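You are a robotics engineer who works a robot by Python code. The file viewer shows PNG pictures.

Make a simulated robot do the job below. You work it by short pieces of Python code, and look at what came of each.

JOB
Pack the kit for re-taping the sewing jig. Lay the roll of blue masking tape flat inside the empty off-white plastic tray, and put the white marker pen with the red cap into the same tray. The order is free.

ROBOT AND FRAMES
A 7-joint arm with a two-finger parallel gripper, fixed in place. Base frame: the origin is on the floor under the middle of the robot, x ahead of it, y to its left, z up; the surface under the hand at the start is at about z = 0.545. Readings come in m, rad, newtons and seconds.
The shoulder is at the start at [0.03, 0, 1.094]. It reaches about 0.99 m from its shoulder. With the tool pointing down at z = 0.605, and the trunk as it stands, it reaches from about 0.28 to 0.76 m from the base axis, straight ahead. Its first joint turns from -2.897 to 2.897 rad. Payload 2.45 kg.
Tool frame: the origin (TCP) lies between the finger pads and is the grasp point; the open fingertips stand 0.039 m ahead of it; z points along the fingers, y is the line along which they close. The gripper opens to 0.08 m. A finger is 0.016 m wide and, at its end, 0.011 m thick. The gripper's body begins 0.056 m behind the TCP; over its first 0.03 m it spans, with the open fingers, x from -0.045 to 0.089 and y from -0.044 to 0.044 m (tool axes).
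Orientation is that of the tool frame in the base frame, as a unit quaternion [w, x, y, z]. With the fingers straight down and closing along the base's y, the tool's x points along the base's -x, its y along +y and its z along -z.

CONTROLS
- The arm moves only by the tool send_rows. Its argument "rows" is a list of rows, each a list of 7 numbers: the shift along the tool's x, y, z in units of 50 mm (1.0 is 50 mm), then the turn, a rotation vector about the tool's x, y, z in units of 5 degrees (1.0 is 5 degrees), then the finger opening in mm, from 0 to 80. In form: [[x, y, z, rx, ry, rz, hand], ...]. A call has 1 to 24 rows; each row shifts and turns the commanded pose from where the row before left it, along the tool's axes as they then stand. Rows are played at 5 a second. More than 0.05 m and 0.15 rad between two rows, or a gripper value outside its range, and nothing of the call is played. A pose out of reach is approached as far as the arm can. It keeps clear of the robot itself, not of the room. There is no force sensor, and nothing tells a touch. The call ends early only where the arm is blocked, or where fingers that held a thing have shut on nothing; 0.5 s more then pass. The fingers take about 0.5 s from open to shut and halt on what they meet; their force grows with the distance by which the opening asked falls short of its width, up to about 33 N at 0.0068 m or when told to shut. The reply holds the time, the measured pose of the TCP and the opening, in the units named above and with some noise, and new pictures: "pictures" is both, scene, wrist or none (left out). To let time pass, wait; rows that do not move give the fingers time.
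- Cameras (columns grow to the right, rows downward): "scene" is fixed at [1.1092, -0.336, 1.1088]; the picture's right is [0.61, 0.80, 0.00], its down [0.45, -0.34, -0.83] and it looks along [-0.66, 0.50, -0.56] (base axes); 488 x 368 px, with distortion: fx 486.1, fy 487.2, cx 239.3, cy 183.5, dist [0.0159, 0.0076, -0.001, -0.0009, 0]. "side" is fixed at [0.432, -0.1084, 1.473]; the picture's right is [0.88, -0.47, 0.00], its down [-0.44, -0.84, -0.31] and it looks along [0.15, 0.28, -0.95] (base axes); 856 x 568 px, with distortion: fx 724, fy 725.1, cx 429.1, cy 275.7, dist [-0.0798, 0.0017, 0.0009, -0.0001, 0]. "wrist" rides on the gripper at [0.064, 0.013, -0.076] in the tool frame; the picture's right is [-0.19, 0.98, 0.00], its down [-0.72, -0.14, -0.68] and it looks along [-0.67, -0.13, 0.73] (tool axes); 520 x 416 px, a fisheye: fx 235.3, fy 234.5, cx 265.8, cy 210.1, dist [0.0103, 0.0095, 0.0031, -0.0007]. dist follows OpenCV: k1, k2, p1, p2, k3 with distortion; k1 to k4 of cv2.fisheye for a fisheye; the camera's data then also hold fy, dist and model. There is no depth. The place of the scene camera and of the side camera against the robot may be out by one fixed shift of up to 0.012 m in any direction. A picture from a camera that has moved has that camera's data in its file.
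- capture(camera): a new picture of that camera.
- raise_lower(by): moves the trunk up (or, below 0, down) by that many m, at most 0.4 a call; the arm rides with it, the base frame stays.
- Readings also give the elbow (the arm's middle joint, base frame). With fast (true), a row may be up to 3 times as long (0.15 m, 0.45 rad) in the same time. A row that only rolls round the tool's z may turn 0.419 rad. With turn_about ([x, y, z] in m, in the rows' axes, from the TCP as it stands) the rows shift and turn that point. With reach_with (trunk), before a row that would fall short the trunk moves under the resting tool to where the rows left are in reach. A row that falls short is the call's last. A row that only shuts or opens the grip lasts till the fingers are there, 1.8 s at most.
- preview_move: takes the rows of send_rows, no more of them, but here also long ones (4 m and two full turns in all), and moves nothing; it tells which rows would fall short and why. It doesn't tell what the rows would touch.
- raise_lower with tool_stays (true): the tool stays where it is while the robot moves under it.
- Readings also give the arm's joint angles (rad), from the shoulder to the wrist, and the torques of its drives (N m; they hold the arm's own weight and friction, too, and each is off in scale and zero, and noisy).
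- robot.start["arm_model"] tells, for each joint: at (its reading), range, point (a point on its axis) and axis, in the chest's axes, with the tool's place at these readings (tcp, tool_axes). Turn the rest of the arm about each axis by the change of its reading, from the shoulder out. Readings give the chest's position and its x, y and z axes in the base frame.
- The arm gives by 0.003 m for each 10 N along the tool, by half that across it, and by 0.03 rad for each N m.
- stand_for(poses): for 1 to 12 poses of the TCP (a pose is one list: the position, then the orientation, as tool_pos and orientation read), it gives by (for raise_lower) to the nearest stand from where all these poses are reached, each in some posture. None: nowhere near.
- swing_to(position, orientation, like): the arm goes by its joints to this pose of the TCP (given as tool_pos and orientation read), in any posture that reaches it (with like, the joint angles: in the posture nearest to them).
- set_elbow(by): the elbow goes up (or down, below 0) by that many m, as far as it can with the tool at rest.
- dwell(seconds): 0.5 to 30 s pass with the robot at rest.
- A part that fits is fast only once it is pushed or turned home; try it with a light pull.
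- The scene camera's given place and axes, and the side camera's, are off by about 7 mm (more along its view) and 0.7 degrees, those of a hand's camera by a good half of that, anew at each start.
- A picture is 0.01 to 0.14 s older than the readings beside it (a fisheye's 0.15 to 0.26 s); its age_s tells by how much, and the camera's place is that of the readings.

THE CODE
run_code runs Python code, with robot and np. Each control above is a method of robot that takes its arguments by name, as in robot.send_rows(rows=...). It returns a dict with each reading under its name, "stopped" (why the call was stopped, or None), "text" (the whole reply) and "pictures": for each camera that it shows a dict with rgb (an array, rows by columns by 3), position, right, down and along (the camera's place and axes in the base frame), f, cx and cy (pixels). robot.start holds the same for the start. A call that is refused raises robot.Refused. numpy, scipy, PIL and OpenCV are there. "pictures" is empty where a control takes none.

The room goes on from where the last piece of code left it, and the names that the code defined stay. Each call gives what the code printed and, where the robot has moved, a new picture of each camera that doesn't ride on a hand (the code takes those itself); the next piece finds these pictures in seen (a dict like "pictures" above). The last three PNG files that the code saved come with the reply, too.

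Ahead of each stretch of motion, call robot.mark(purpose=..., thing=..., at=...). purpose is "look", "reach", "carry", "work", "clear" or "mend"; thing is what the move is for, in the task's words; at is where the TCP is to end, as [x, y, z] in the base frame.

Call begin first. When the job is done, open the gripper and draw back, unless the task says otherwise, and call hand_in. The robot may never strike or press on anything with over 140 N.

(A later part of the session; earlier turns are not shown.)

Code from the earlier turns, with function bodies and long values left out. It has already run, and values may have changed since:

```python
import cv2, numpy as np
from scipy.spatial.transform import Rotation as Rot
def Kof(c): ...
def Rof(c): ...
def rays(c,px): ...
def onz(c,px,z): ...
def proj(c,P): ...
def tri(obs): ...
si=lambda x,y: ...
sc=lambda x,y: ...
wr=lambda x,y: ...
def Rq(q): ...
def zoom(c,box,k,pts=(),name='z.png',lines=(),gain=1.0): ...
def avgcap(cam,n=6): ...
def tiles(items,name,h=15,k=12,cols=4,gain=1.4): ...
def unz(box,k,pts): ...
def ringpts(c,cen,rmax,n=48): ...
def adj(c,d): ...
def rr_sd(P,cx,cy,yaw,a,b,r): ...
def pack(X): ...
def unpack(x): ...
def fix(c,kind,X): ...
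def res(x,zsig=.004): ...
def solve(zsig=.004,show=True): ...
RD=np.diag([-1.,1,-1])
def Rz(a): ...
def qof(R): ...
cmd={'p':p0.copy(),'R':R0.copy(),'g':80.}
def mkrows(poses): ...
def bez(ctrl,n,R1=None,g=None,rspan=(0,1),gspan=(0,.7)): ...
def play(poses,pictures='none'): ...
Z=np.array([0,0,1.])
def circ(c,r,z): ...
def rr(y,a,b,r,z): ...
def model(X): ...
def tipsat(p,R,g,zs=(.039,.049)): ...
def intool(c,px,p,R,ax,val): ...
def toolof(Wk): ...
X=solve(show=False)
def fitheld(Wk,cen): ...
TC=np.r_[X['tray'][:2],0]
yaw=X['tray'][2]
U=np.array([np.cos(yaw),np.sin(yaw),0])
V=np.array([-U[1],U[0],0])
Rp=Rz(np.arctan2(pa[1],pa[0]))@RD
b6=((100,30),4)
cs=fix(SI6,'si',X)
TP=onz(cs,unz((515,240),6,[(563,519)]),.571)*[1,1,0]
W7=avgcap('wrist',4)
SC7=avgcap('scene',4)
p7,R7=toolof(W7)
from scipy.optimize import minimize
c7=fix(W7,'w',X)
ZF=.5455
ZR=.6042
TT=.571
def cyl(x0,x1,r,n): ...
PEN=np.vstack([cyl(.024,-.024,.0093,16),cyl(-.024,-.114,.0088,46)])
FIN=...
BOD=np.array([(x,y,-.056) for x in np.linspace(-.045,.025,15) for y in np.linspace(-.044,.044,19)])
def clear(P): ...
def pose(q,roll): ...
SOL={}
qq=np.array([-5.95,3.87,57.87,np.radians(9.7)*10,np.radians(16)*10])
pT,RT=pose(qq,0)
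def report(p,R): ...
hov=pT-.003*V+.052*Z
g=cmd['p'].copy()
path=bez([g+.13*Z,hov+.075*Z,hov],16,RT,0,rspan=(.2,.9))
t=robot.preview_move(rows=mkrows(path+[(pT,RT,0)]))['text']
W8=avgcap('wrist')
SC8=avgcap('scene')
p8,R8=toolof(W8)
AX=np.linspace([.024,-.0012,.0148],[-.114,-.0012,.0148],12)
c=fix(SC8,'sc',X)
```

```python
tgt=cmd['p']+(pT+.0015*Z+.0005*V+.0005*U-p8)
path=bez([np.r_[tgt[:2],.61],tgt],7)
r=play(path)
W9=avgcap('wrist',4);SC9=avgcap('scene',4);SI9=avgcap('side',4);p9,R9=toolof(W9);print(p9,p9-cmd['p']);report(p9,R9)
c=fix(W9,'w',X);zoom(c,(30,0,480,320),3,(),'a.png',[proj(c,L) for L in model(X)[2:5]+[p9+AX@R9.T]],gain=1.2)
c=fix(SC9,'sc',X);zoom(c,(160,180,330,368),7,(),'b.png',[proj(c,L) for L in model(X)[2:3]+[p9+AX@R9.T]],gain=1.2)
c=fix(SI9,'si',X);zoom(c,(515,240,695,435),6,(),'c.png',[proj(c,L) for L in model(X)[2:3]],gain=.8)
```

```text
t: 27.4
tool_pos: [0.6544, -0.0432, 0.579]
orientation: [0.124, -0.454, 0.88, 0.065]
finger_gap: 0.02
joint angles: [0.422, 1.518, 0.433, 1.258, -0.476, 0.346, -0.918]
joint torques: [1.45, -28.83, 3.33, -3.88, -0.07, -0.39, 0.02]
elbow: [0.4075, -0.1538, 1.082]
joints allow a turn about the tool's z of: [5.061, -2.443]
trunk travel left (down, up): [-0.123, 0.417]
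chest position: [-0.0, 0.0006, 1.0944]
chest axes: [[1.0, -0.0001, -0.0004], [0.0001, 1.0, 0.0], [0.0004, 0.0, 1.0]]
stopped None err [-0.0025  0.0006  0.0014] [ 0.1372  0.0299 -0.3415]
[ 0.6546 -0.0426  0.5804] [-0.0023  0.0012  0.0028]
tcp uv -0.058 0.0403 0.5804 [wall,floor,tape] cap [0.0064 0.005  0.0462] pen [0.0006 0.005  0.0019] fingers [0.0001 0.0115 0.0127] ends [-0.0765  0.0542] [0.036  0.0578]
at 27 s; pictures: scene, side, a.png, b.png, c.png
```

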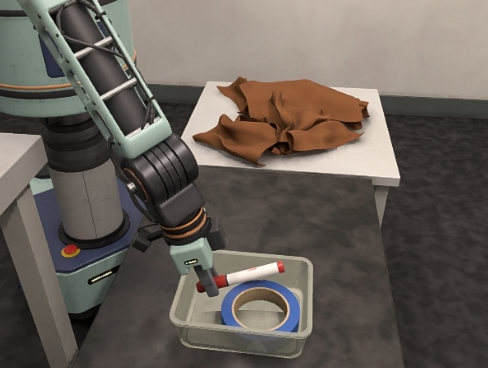

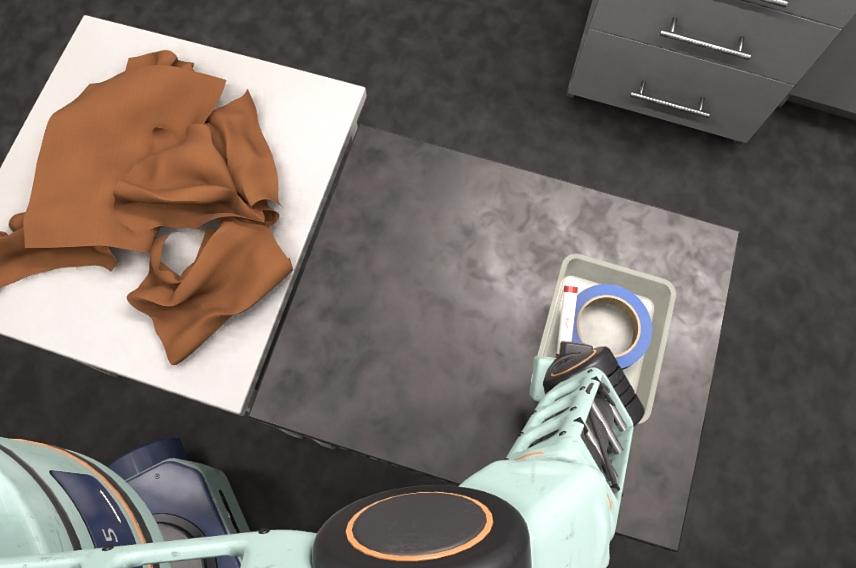

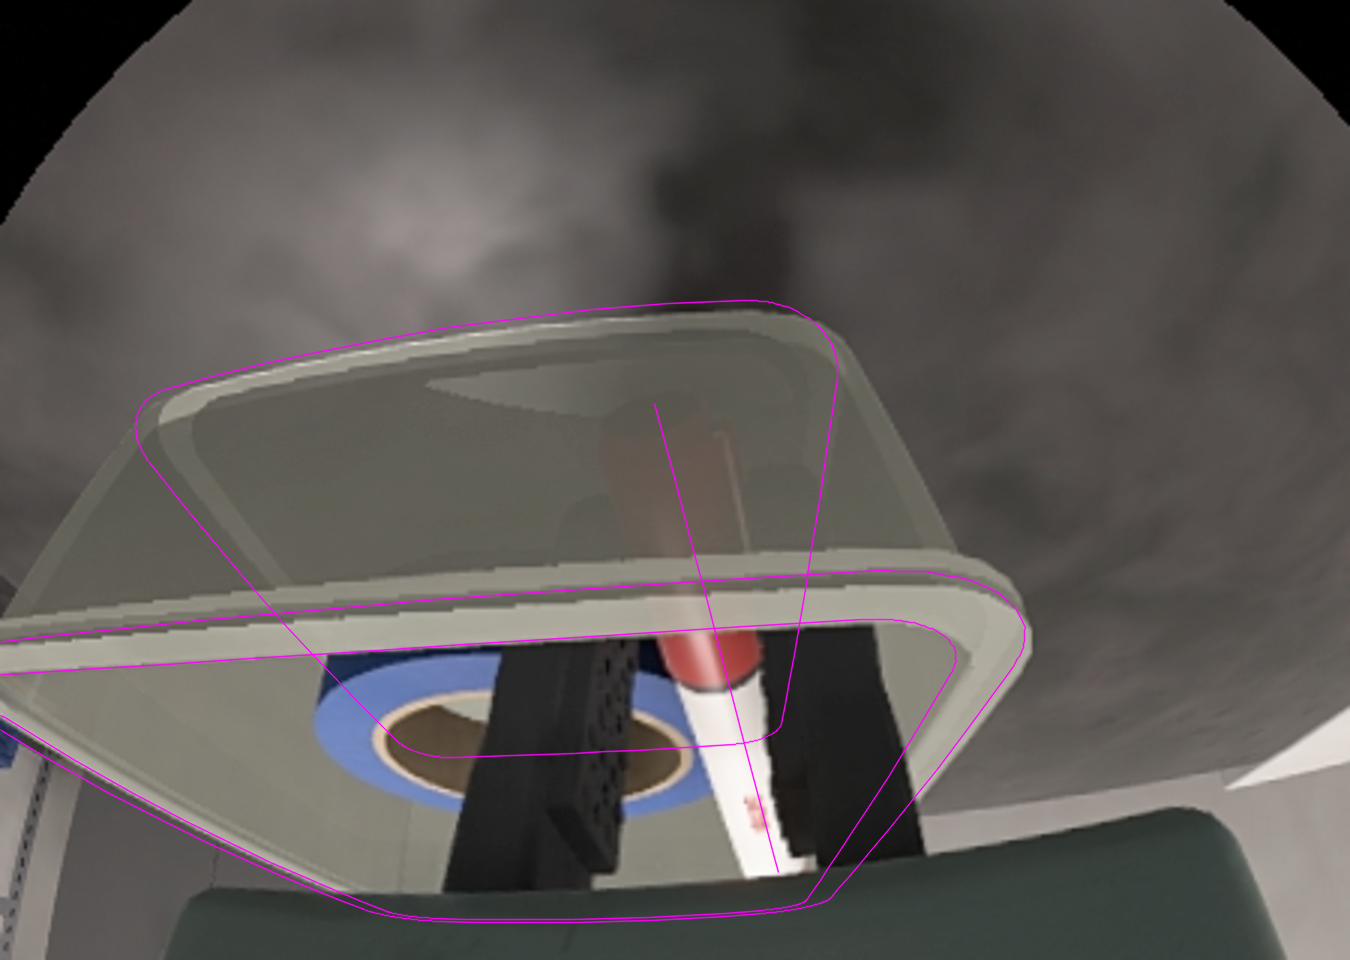

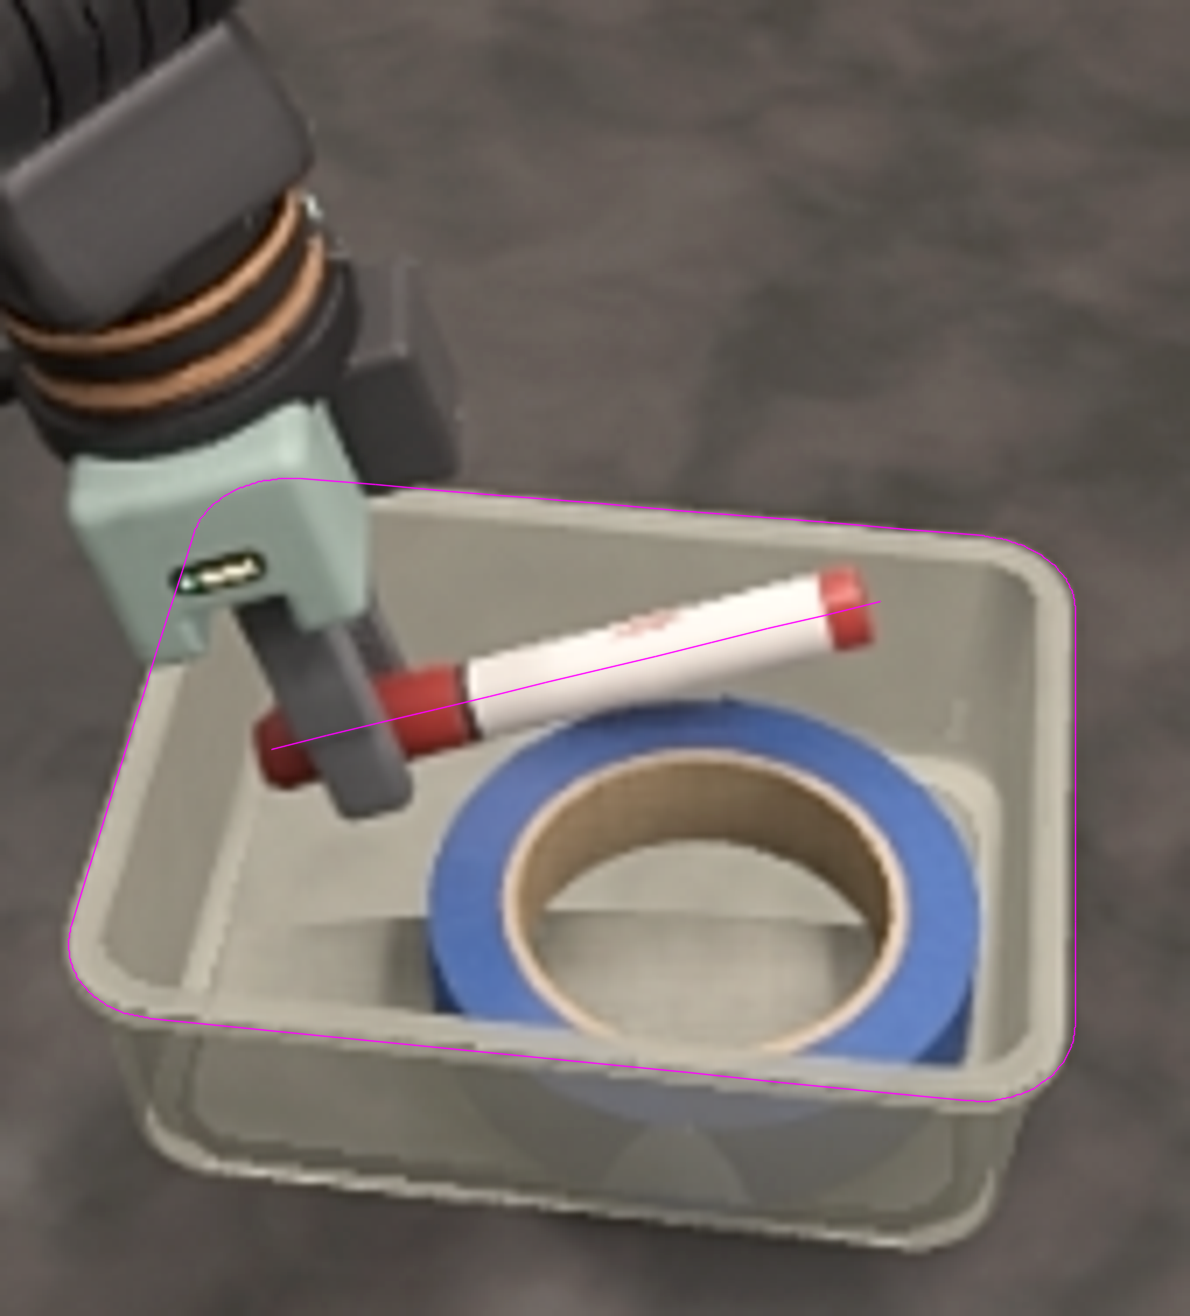

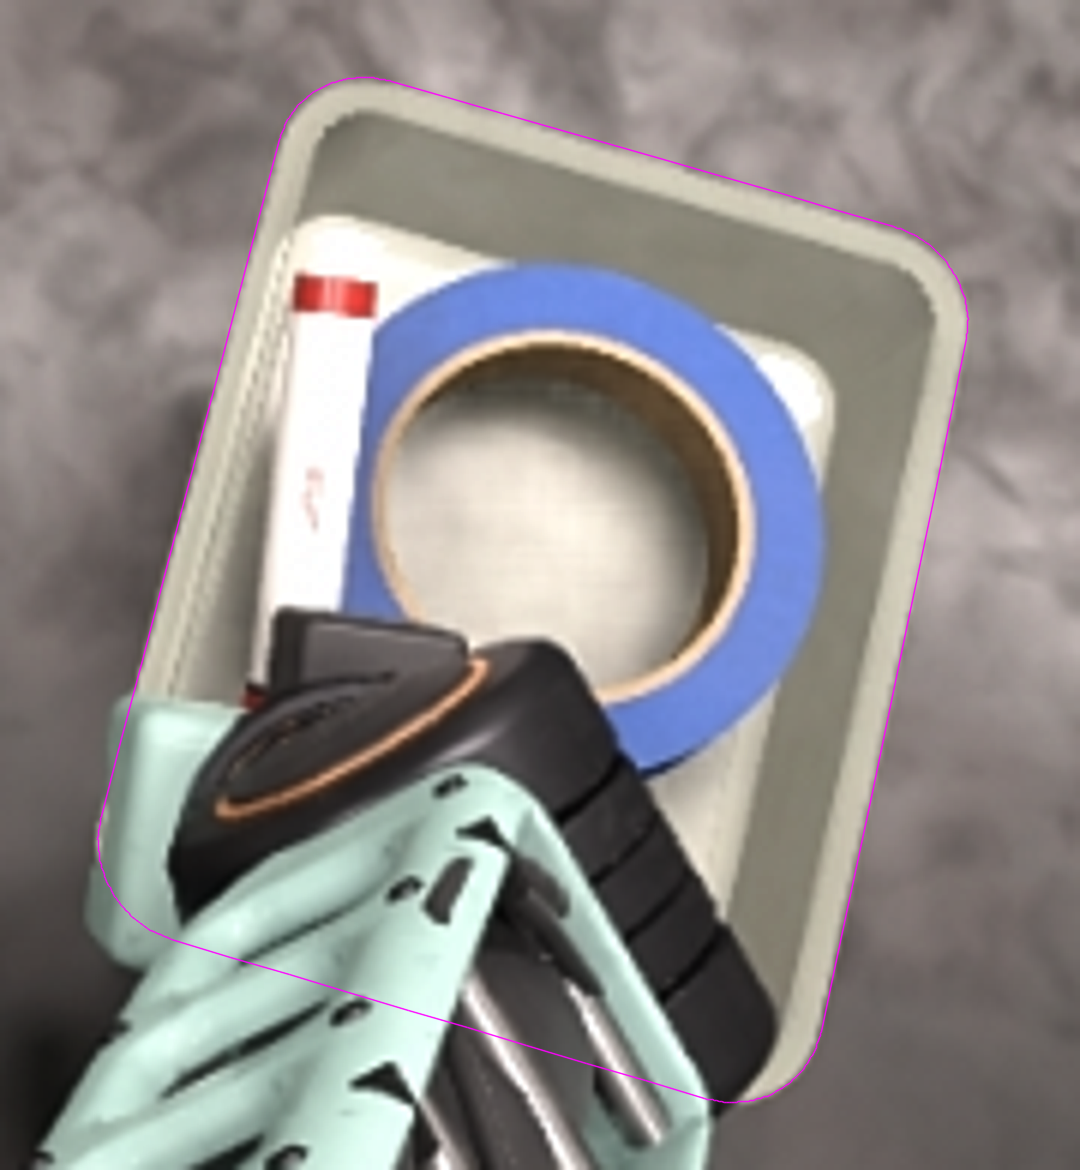

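```python
g=cmd['p'].copy();end=g+.15*Z-.004*V
robot.mark(purpose='clear',thing='white marker pen with the red cap',at=[float(v) for v in end])
r=play([(g,RT,26)])
assert r['finger_gap']>.023
SCa=avgcap('scene',3);zoom(SCa,(160,180,330,368),6,(),'a.png',gain=1.2)
path=bez([g+.04*Z-.001*V,end],10,RT,80,gspan=(.6,1))
r=play(path)
Wb=avgcap('wrist',4);SCb=avgcap('scene',4);SIb=avgcap('side',4)
c=fix(SCb,'sc',X);zoom(c,(160,220,330,368),7,(),'b.png',[proj(c,L) for L in model(X)[2:3]],gain=1.2)
c=fix(Wb,'w',X);zoom(c,(100,0,400,220),4,(),'c.png',gain=1.0)
```

```text
t: 28.2
tool_pos: [0.6544, -0.0425, 0.5788]
orientation: [0.124, -0.454, 0.88, 0.065]
finger_gap: 0.0255
joint angles: [0.422, 1.52, 0.433, 1.257, -0.476, 0.347, -0.918]
joint torques: [0.76, -29.49, 4.11, -3.3, -0.1, -0.17, 0.03]
elbow: [0.4091, -0.1501, 1.0768]
joints allow a turn about the tool's z of: [5.061, -2.443]
trunk travel left (down, up): [-0.123, 0.417]
chest position: [-0.0001, 0.0006, 1.0944]
chest axes: [[1.0, -0.0001, -0.0003], [0.0001, 1.0, 0.0], [0.0003, 0.0, 1.0]]
stopped None err [-0.0025  0.0013  0.0012] [ 0.1372  0.0299 -0.3415]
t: 30.9
tool_pos: [0.6565, -0.0451, 0.7304]
orientation: [0.127, -0.455, 0.879, 0.063]
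finger_gap: 0.0794
joint angles: [0.482, 1.203, 0.494, 1.508, -0.476, 0.426, -0.838]
joint torques: [1.0, -28.81, 4.4, -4.3, 0.11, -0.17, 0.06]
elbow: [0.3857, -0.1644, 1.2103]
joints allow a turn about the tool's z of: [5.061, -2.618]
trunk travel left (down, up): [-0.123, 0.417]
chest position: [-0.0001, 0.0006, 1.0944]
chest axes: [[1.0, -0.0001, -0.0003], [0.0001, 1.0, 0.0], [0.0003, 0.0, 1.0]]
stopped None err [-0.0032  0.0015  0.0028] [ 0.0861 -0.3984 -0.2389]
at 31 s; pictures: scene, side, a.png, b.png, c.png
```

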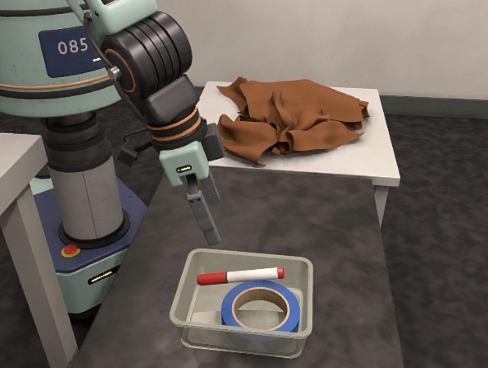

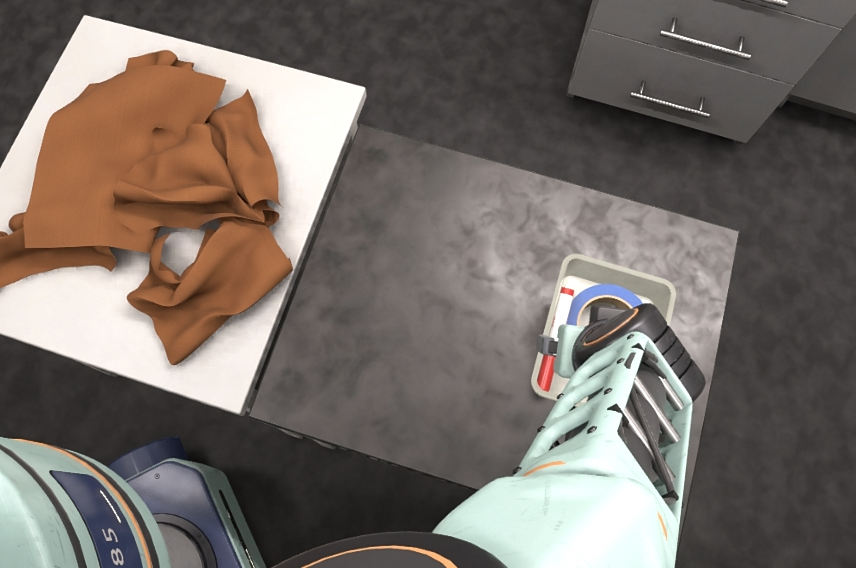

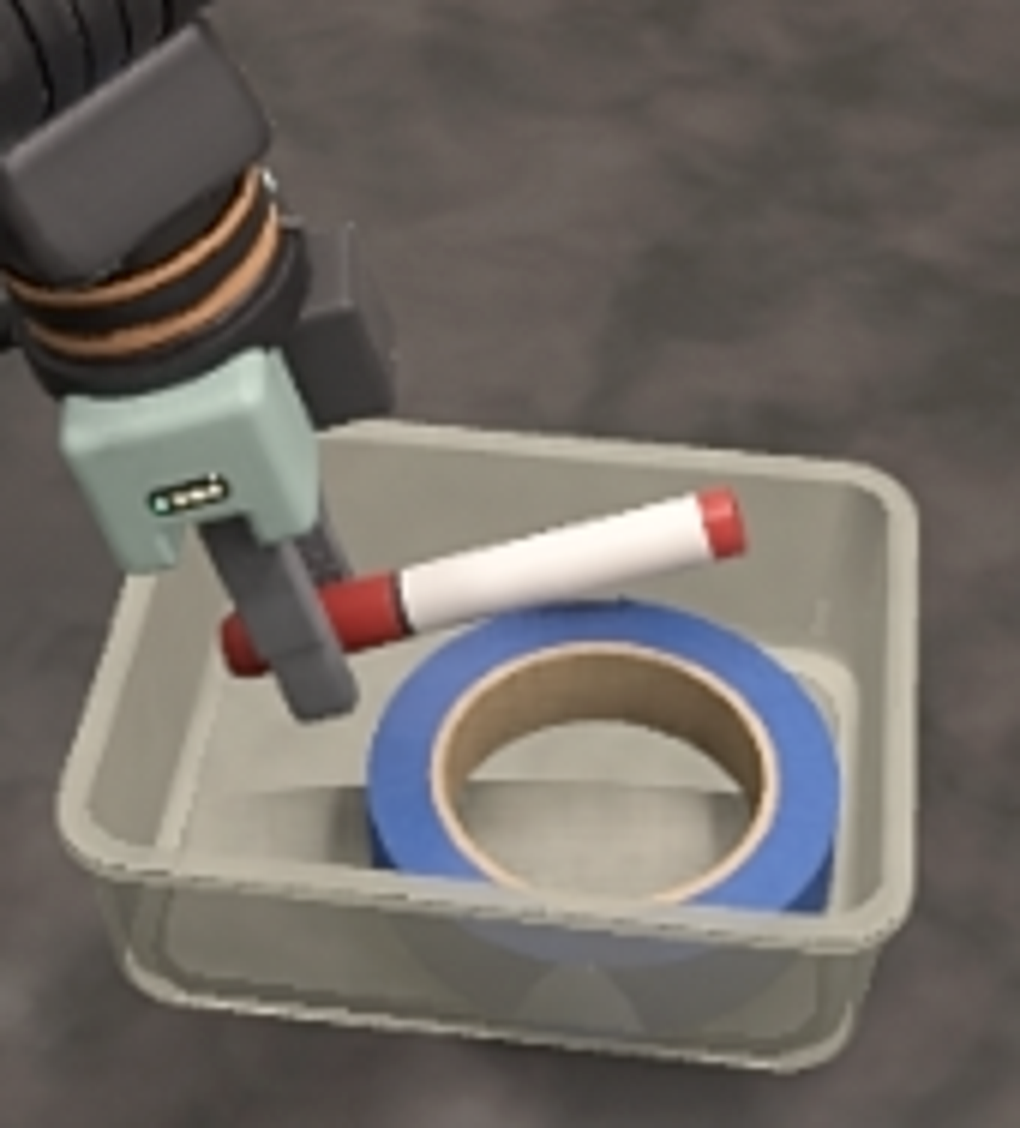

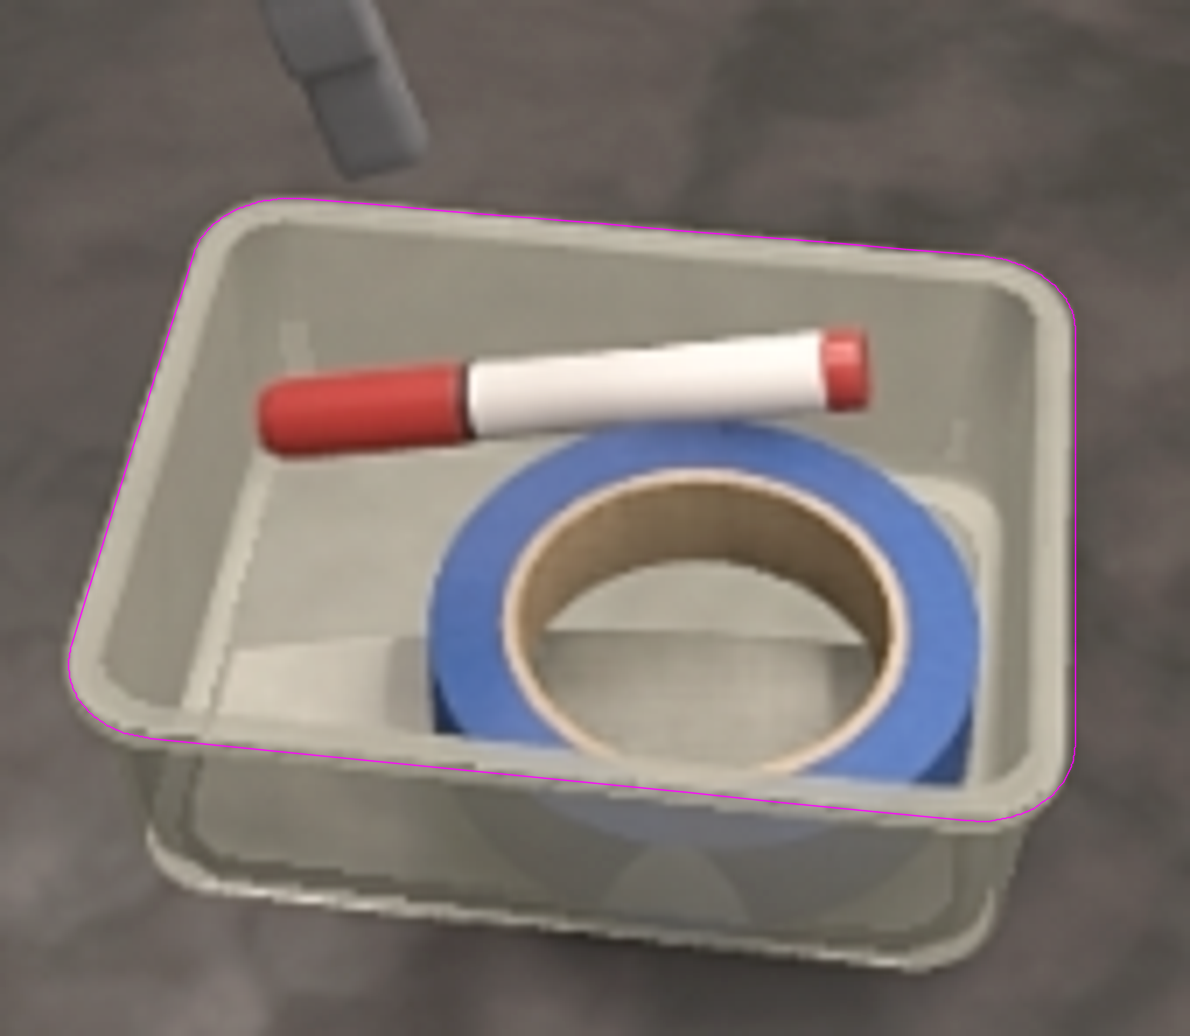

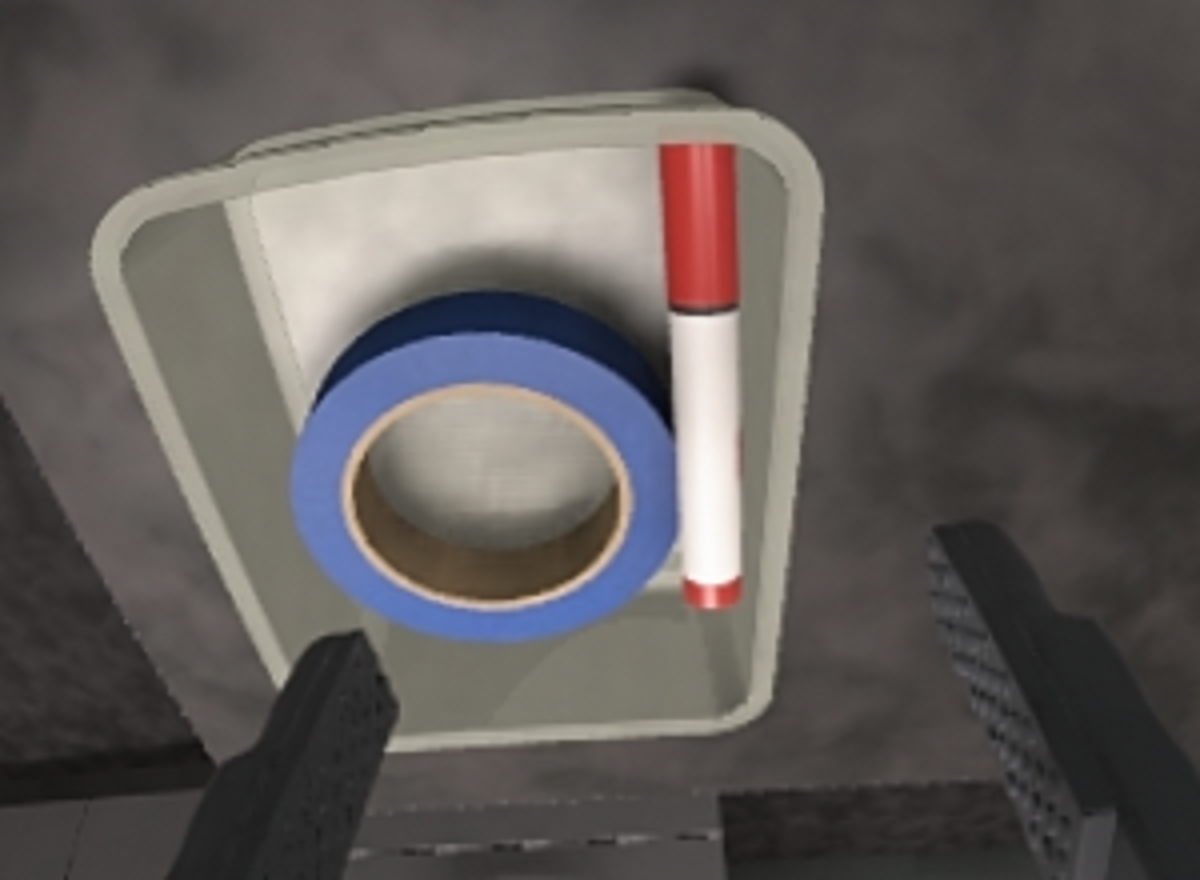

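```python
cs=fix(SCb,'sc',X);ci=fix(SIb,'si',X);cw=fix(Wb,'w',X)
for nm,obs in[('tail',[(cs,unz((160,220),7,[(866,368)])),(cw,unz((100,0),4,[(712,598)]))]),('joint',[(cs,unz((160,220),7,[(468,402)])),(cw,unz((100,0),4,[(704,305)]))]),('tape',[(cs,unz((160,220),7,[(705,620)])),(cw,unz((100,0),4,[(487,500)]))])]:
    P,e=tri(obs);print(nm,'u,v',round((P-TC)@U,4),round((P-TC)@V,4),'below rim',round(ZR-P[2],4),e)
import time;time.sleep(1.5)
n=avgcap('scene',4)
def redc(c):
    a=c['rgb'][255:295,185:300].astype(float);m=(a[...,0]-a[...,1])>60;return np.argwhere(m).mean(0),m.sum()
print(redc(SCb),redc(n))
```

```text
tail u,v 0.0527 0.0587 below rim 0.0191 [0.0016 0.0016]
joint u,v -0.034 0.0569 below rim 0.0382 [0.0022 0.0022]
tape u,v 0.0231 -0.0037 below rim 0.0342 [0.0007 0.0007]
(array([21.6386, 39.0625]), np.int64(368)) (array([21.6393, 38.9016]), np.int64(366))
at 31 s; pictures: none, as the robot has not moved
```

Request:
hand_in()

```text
Handed in.
```

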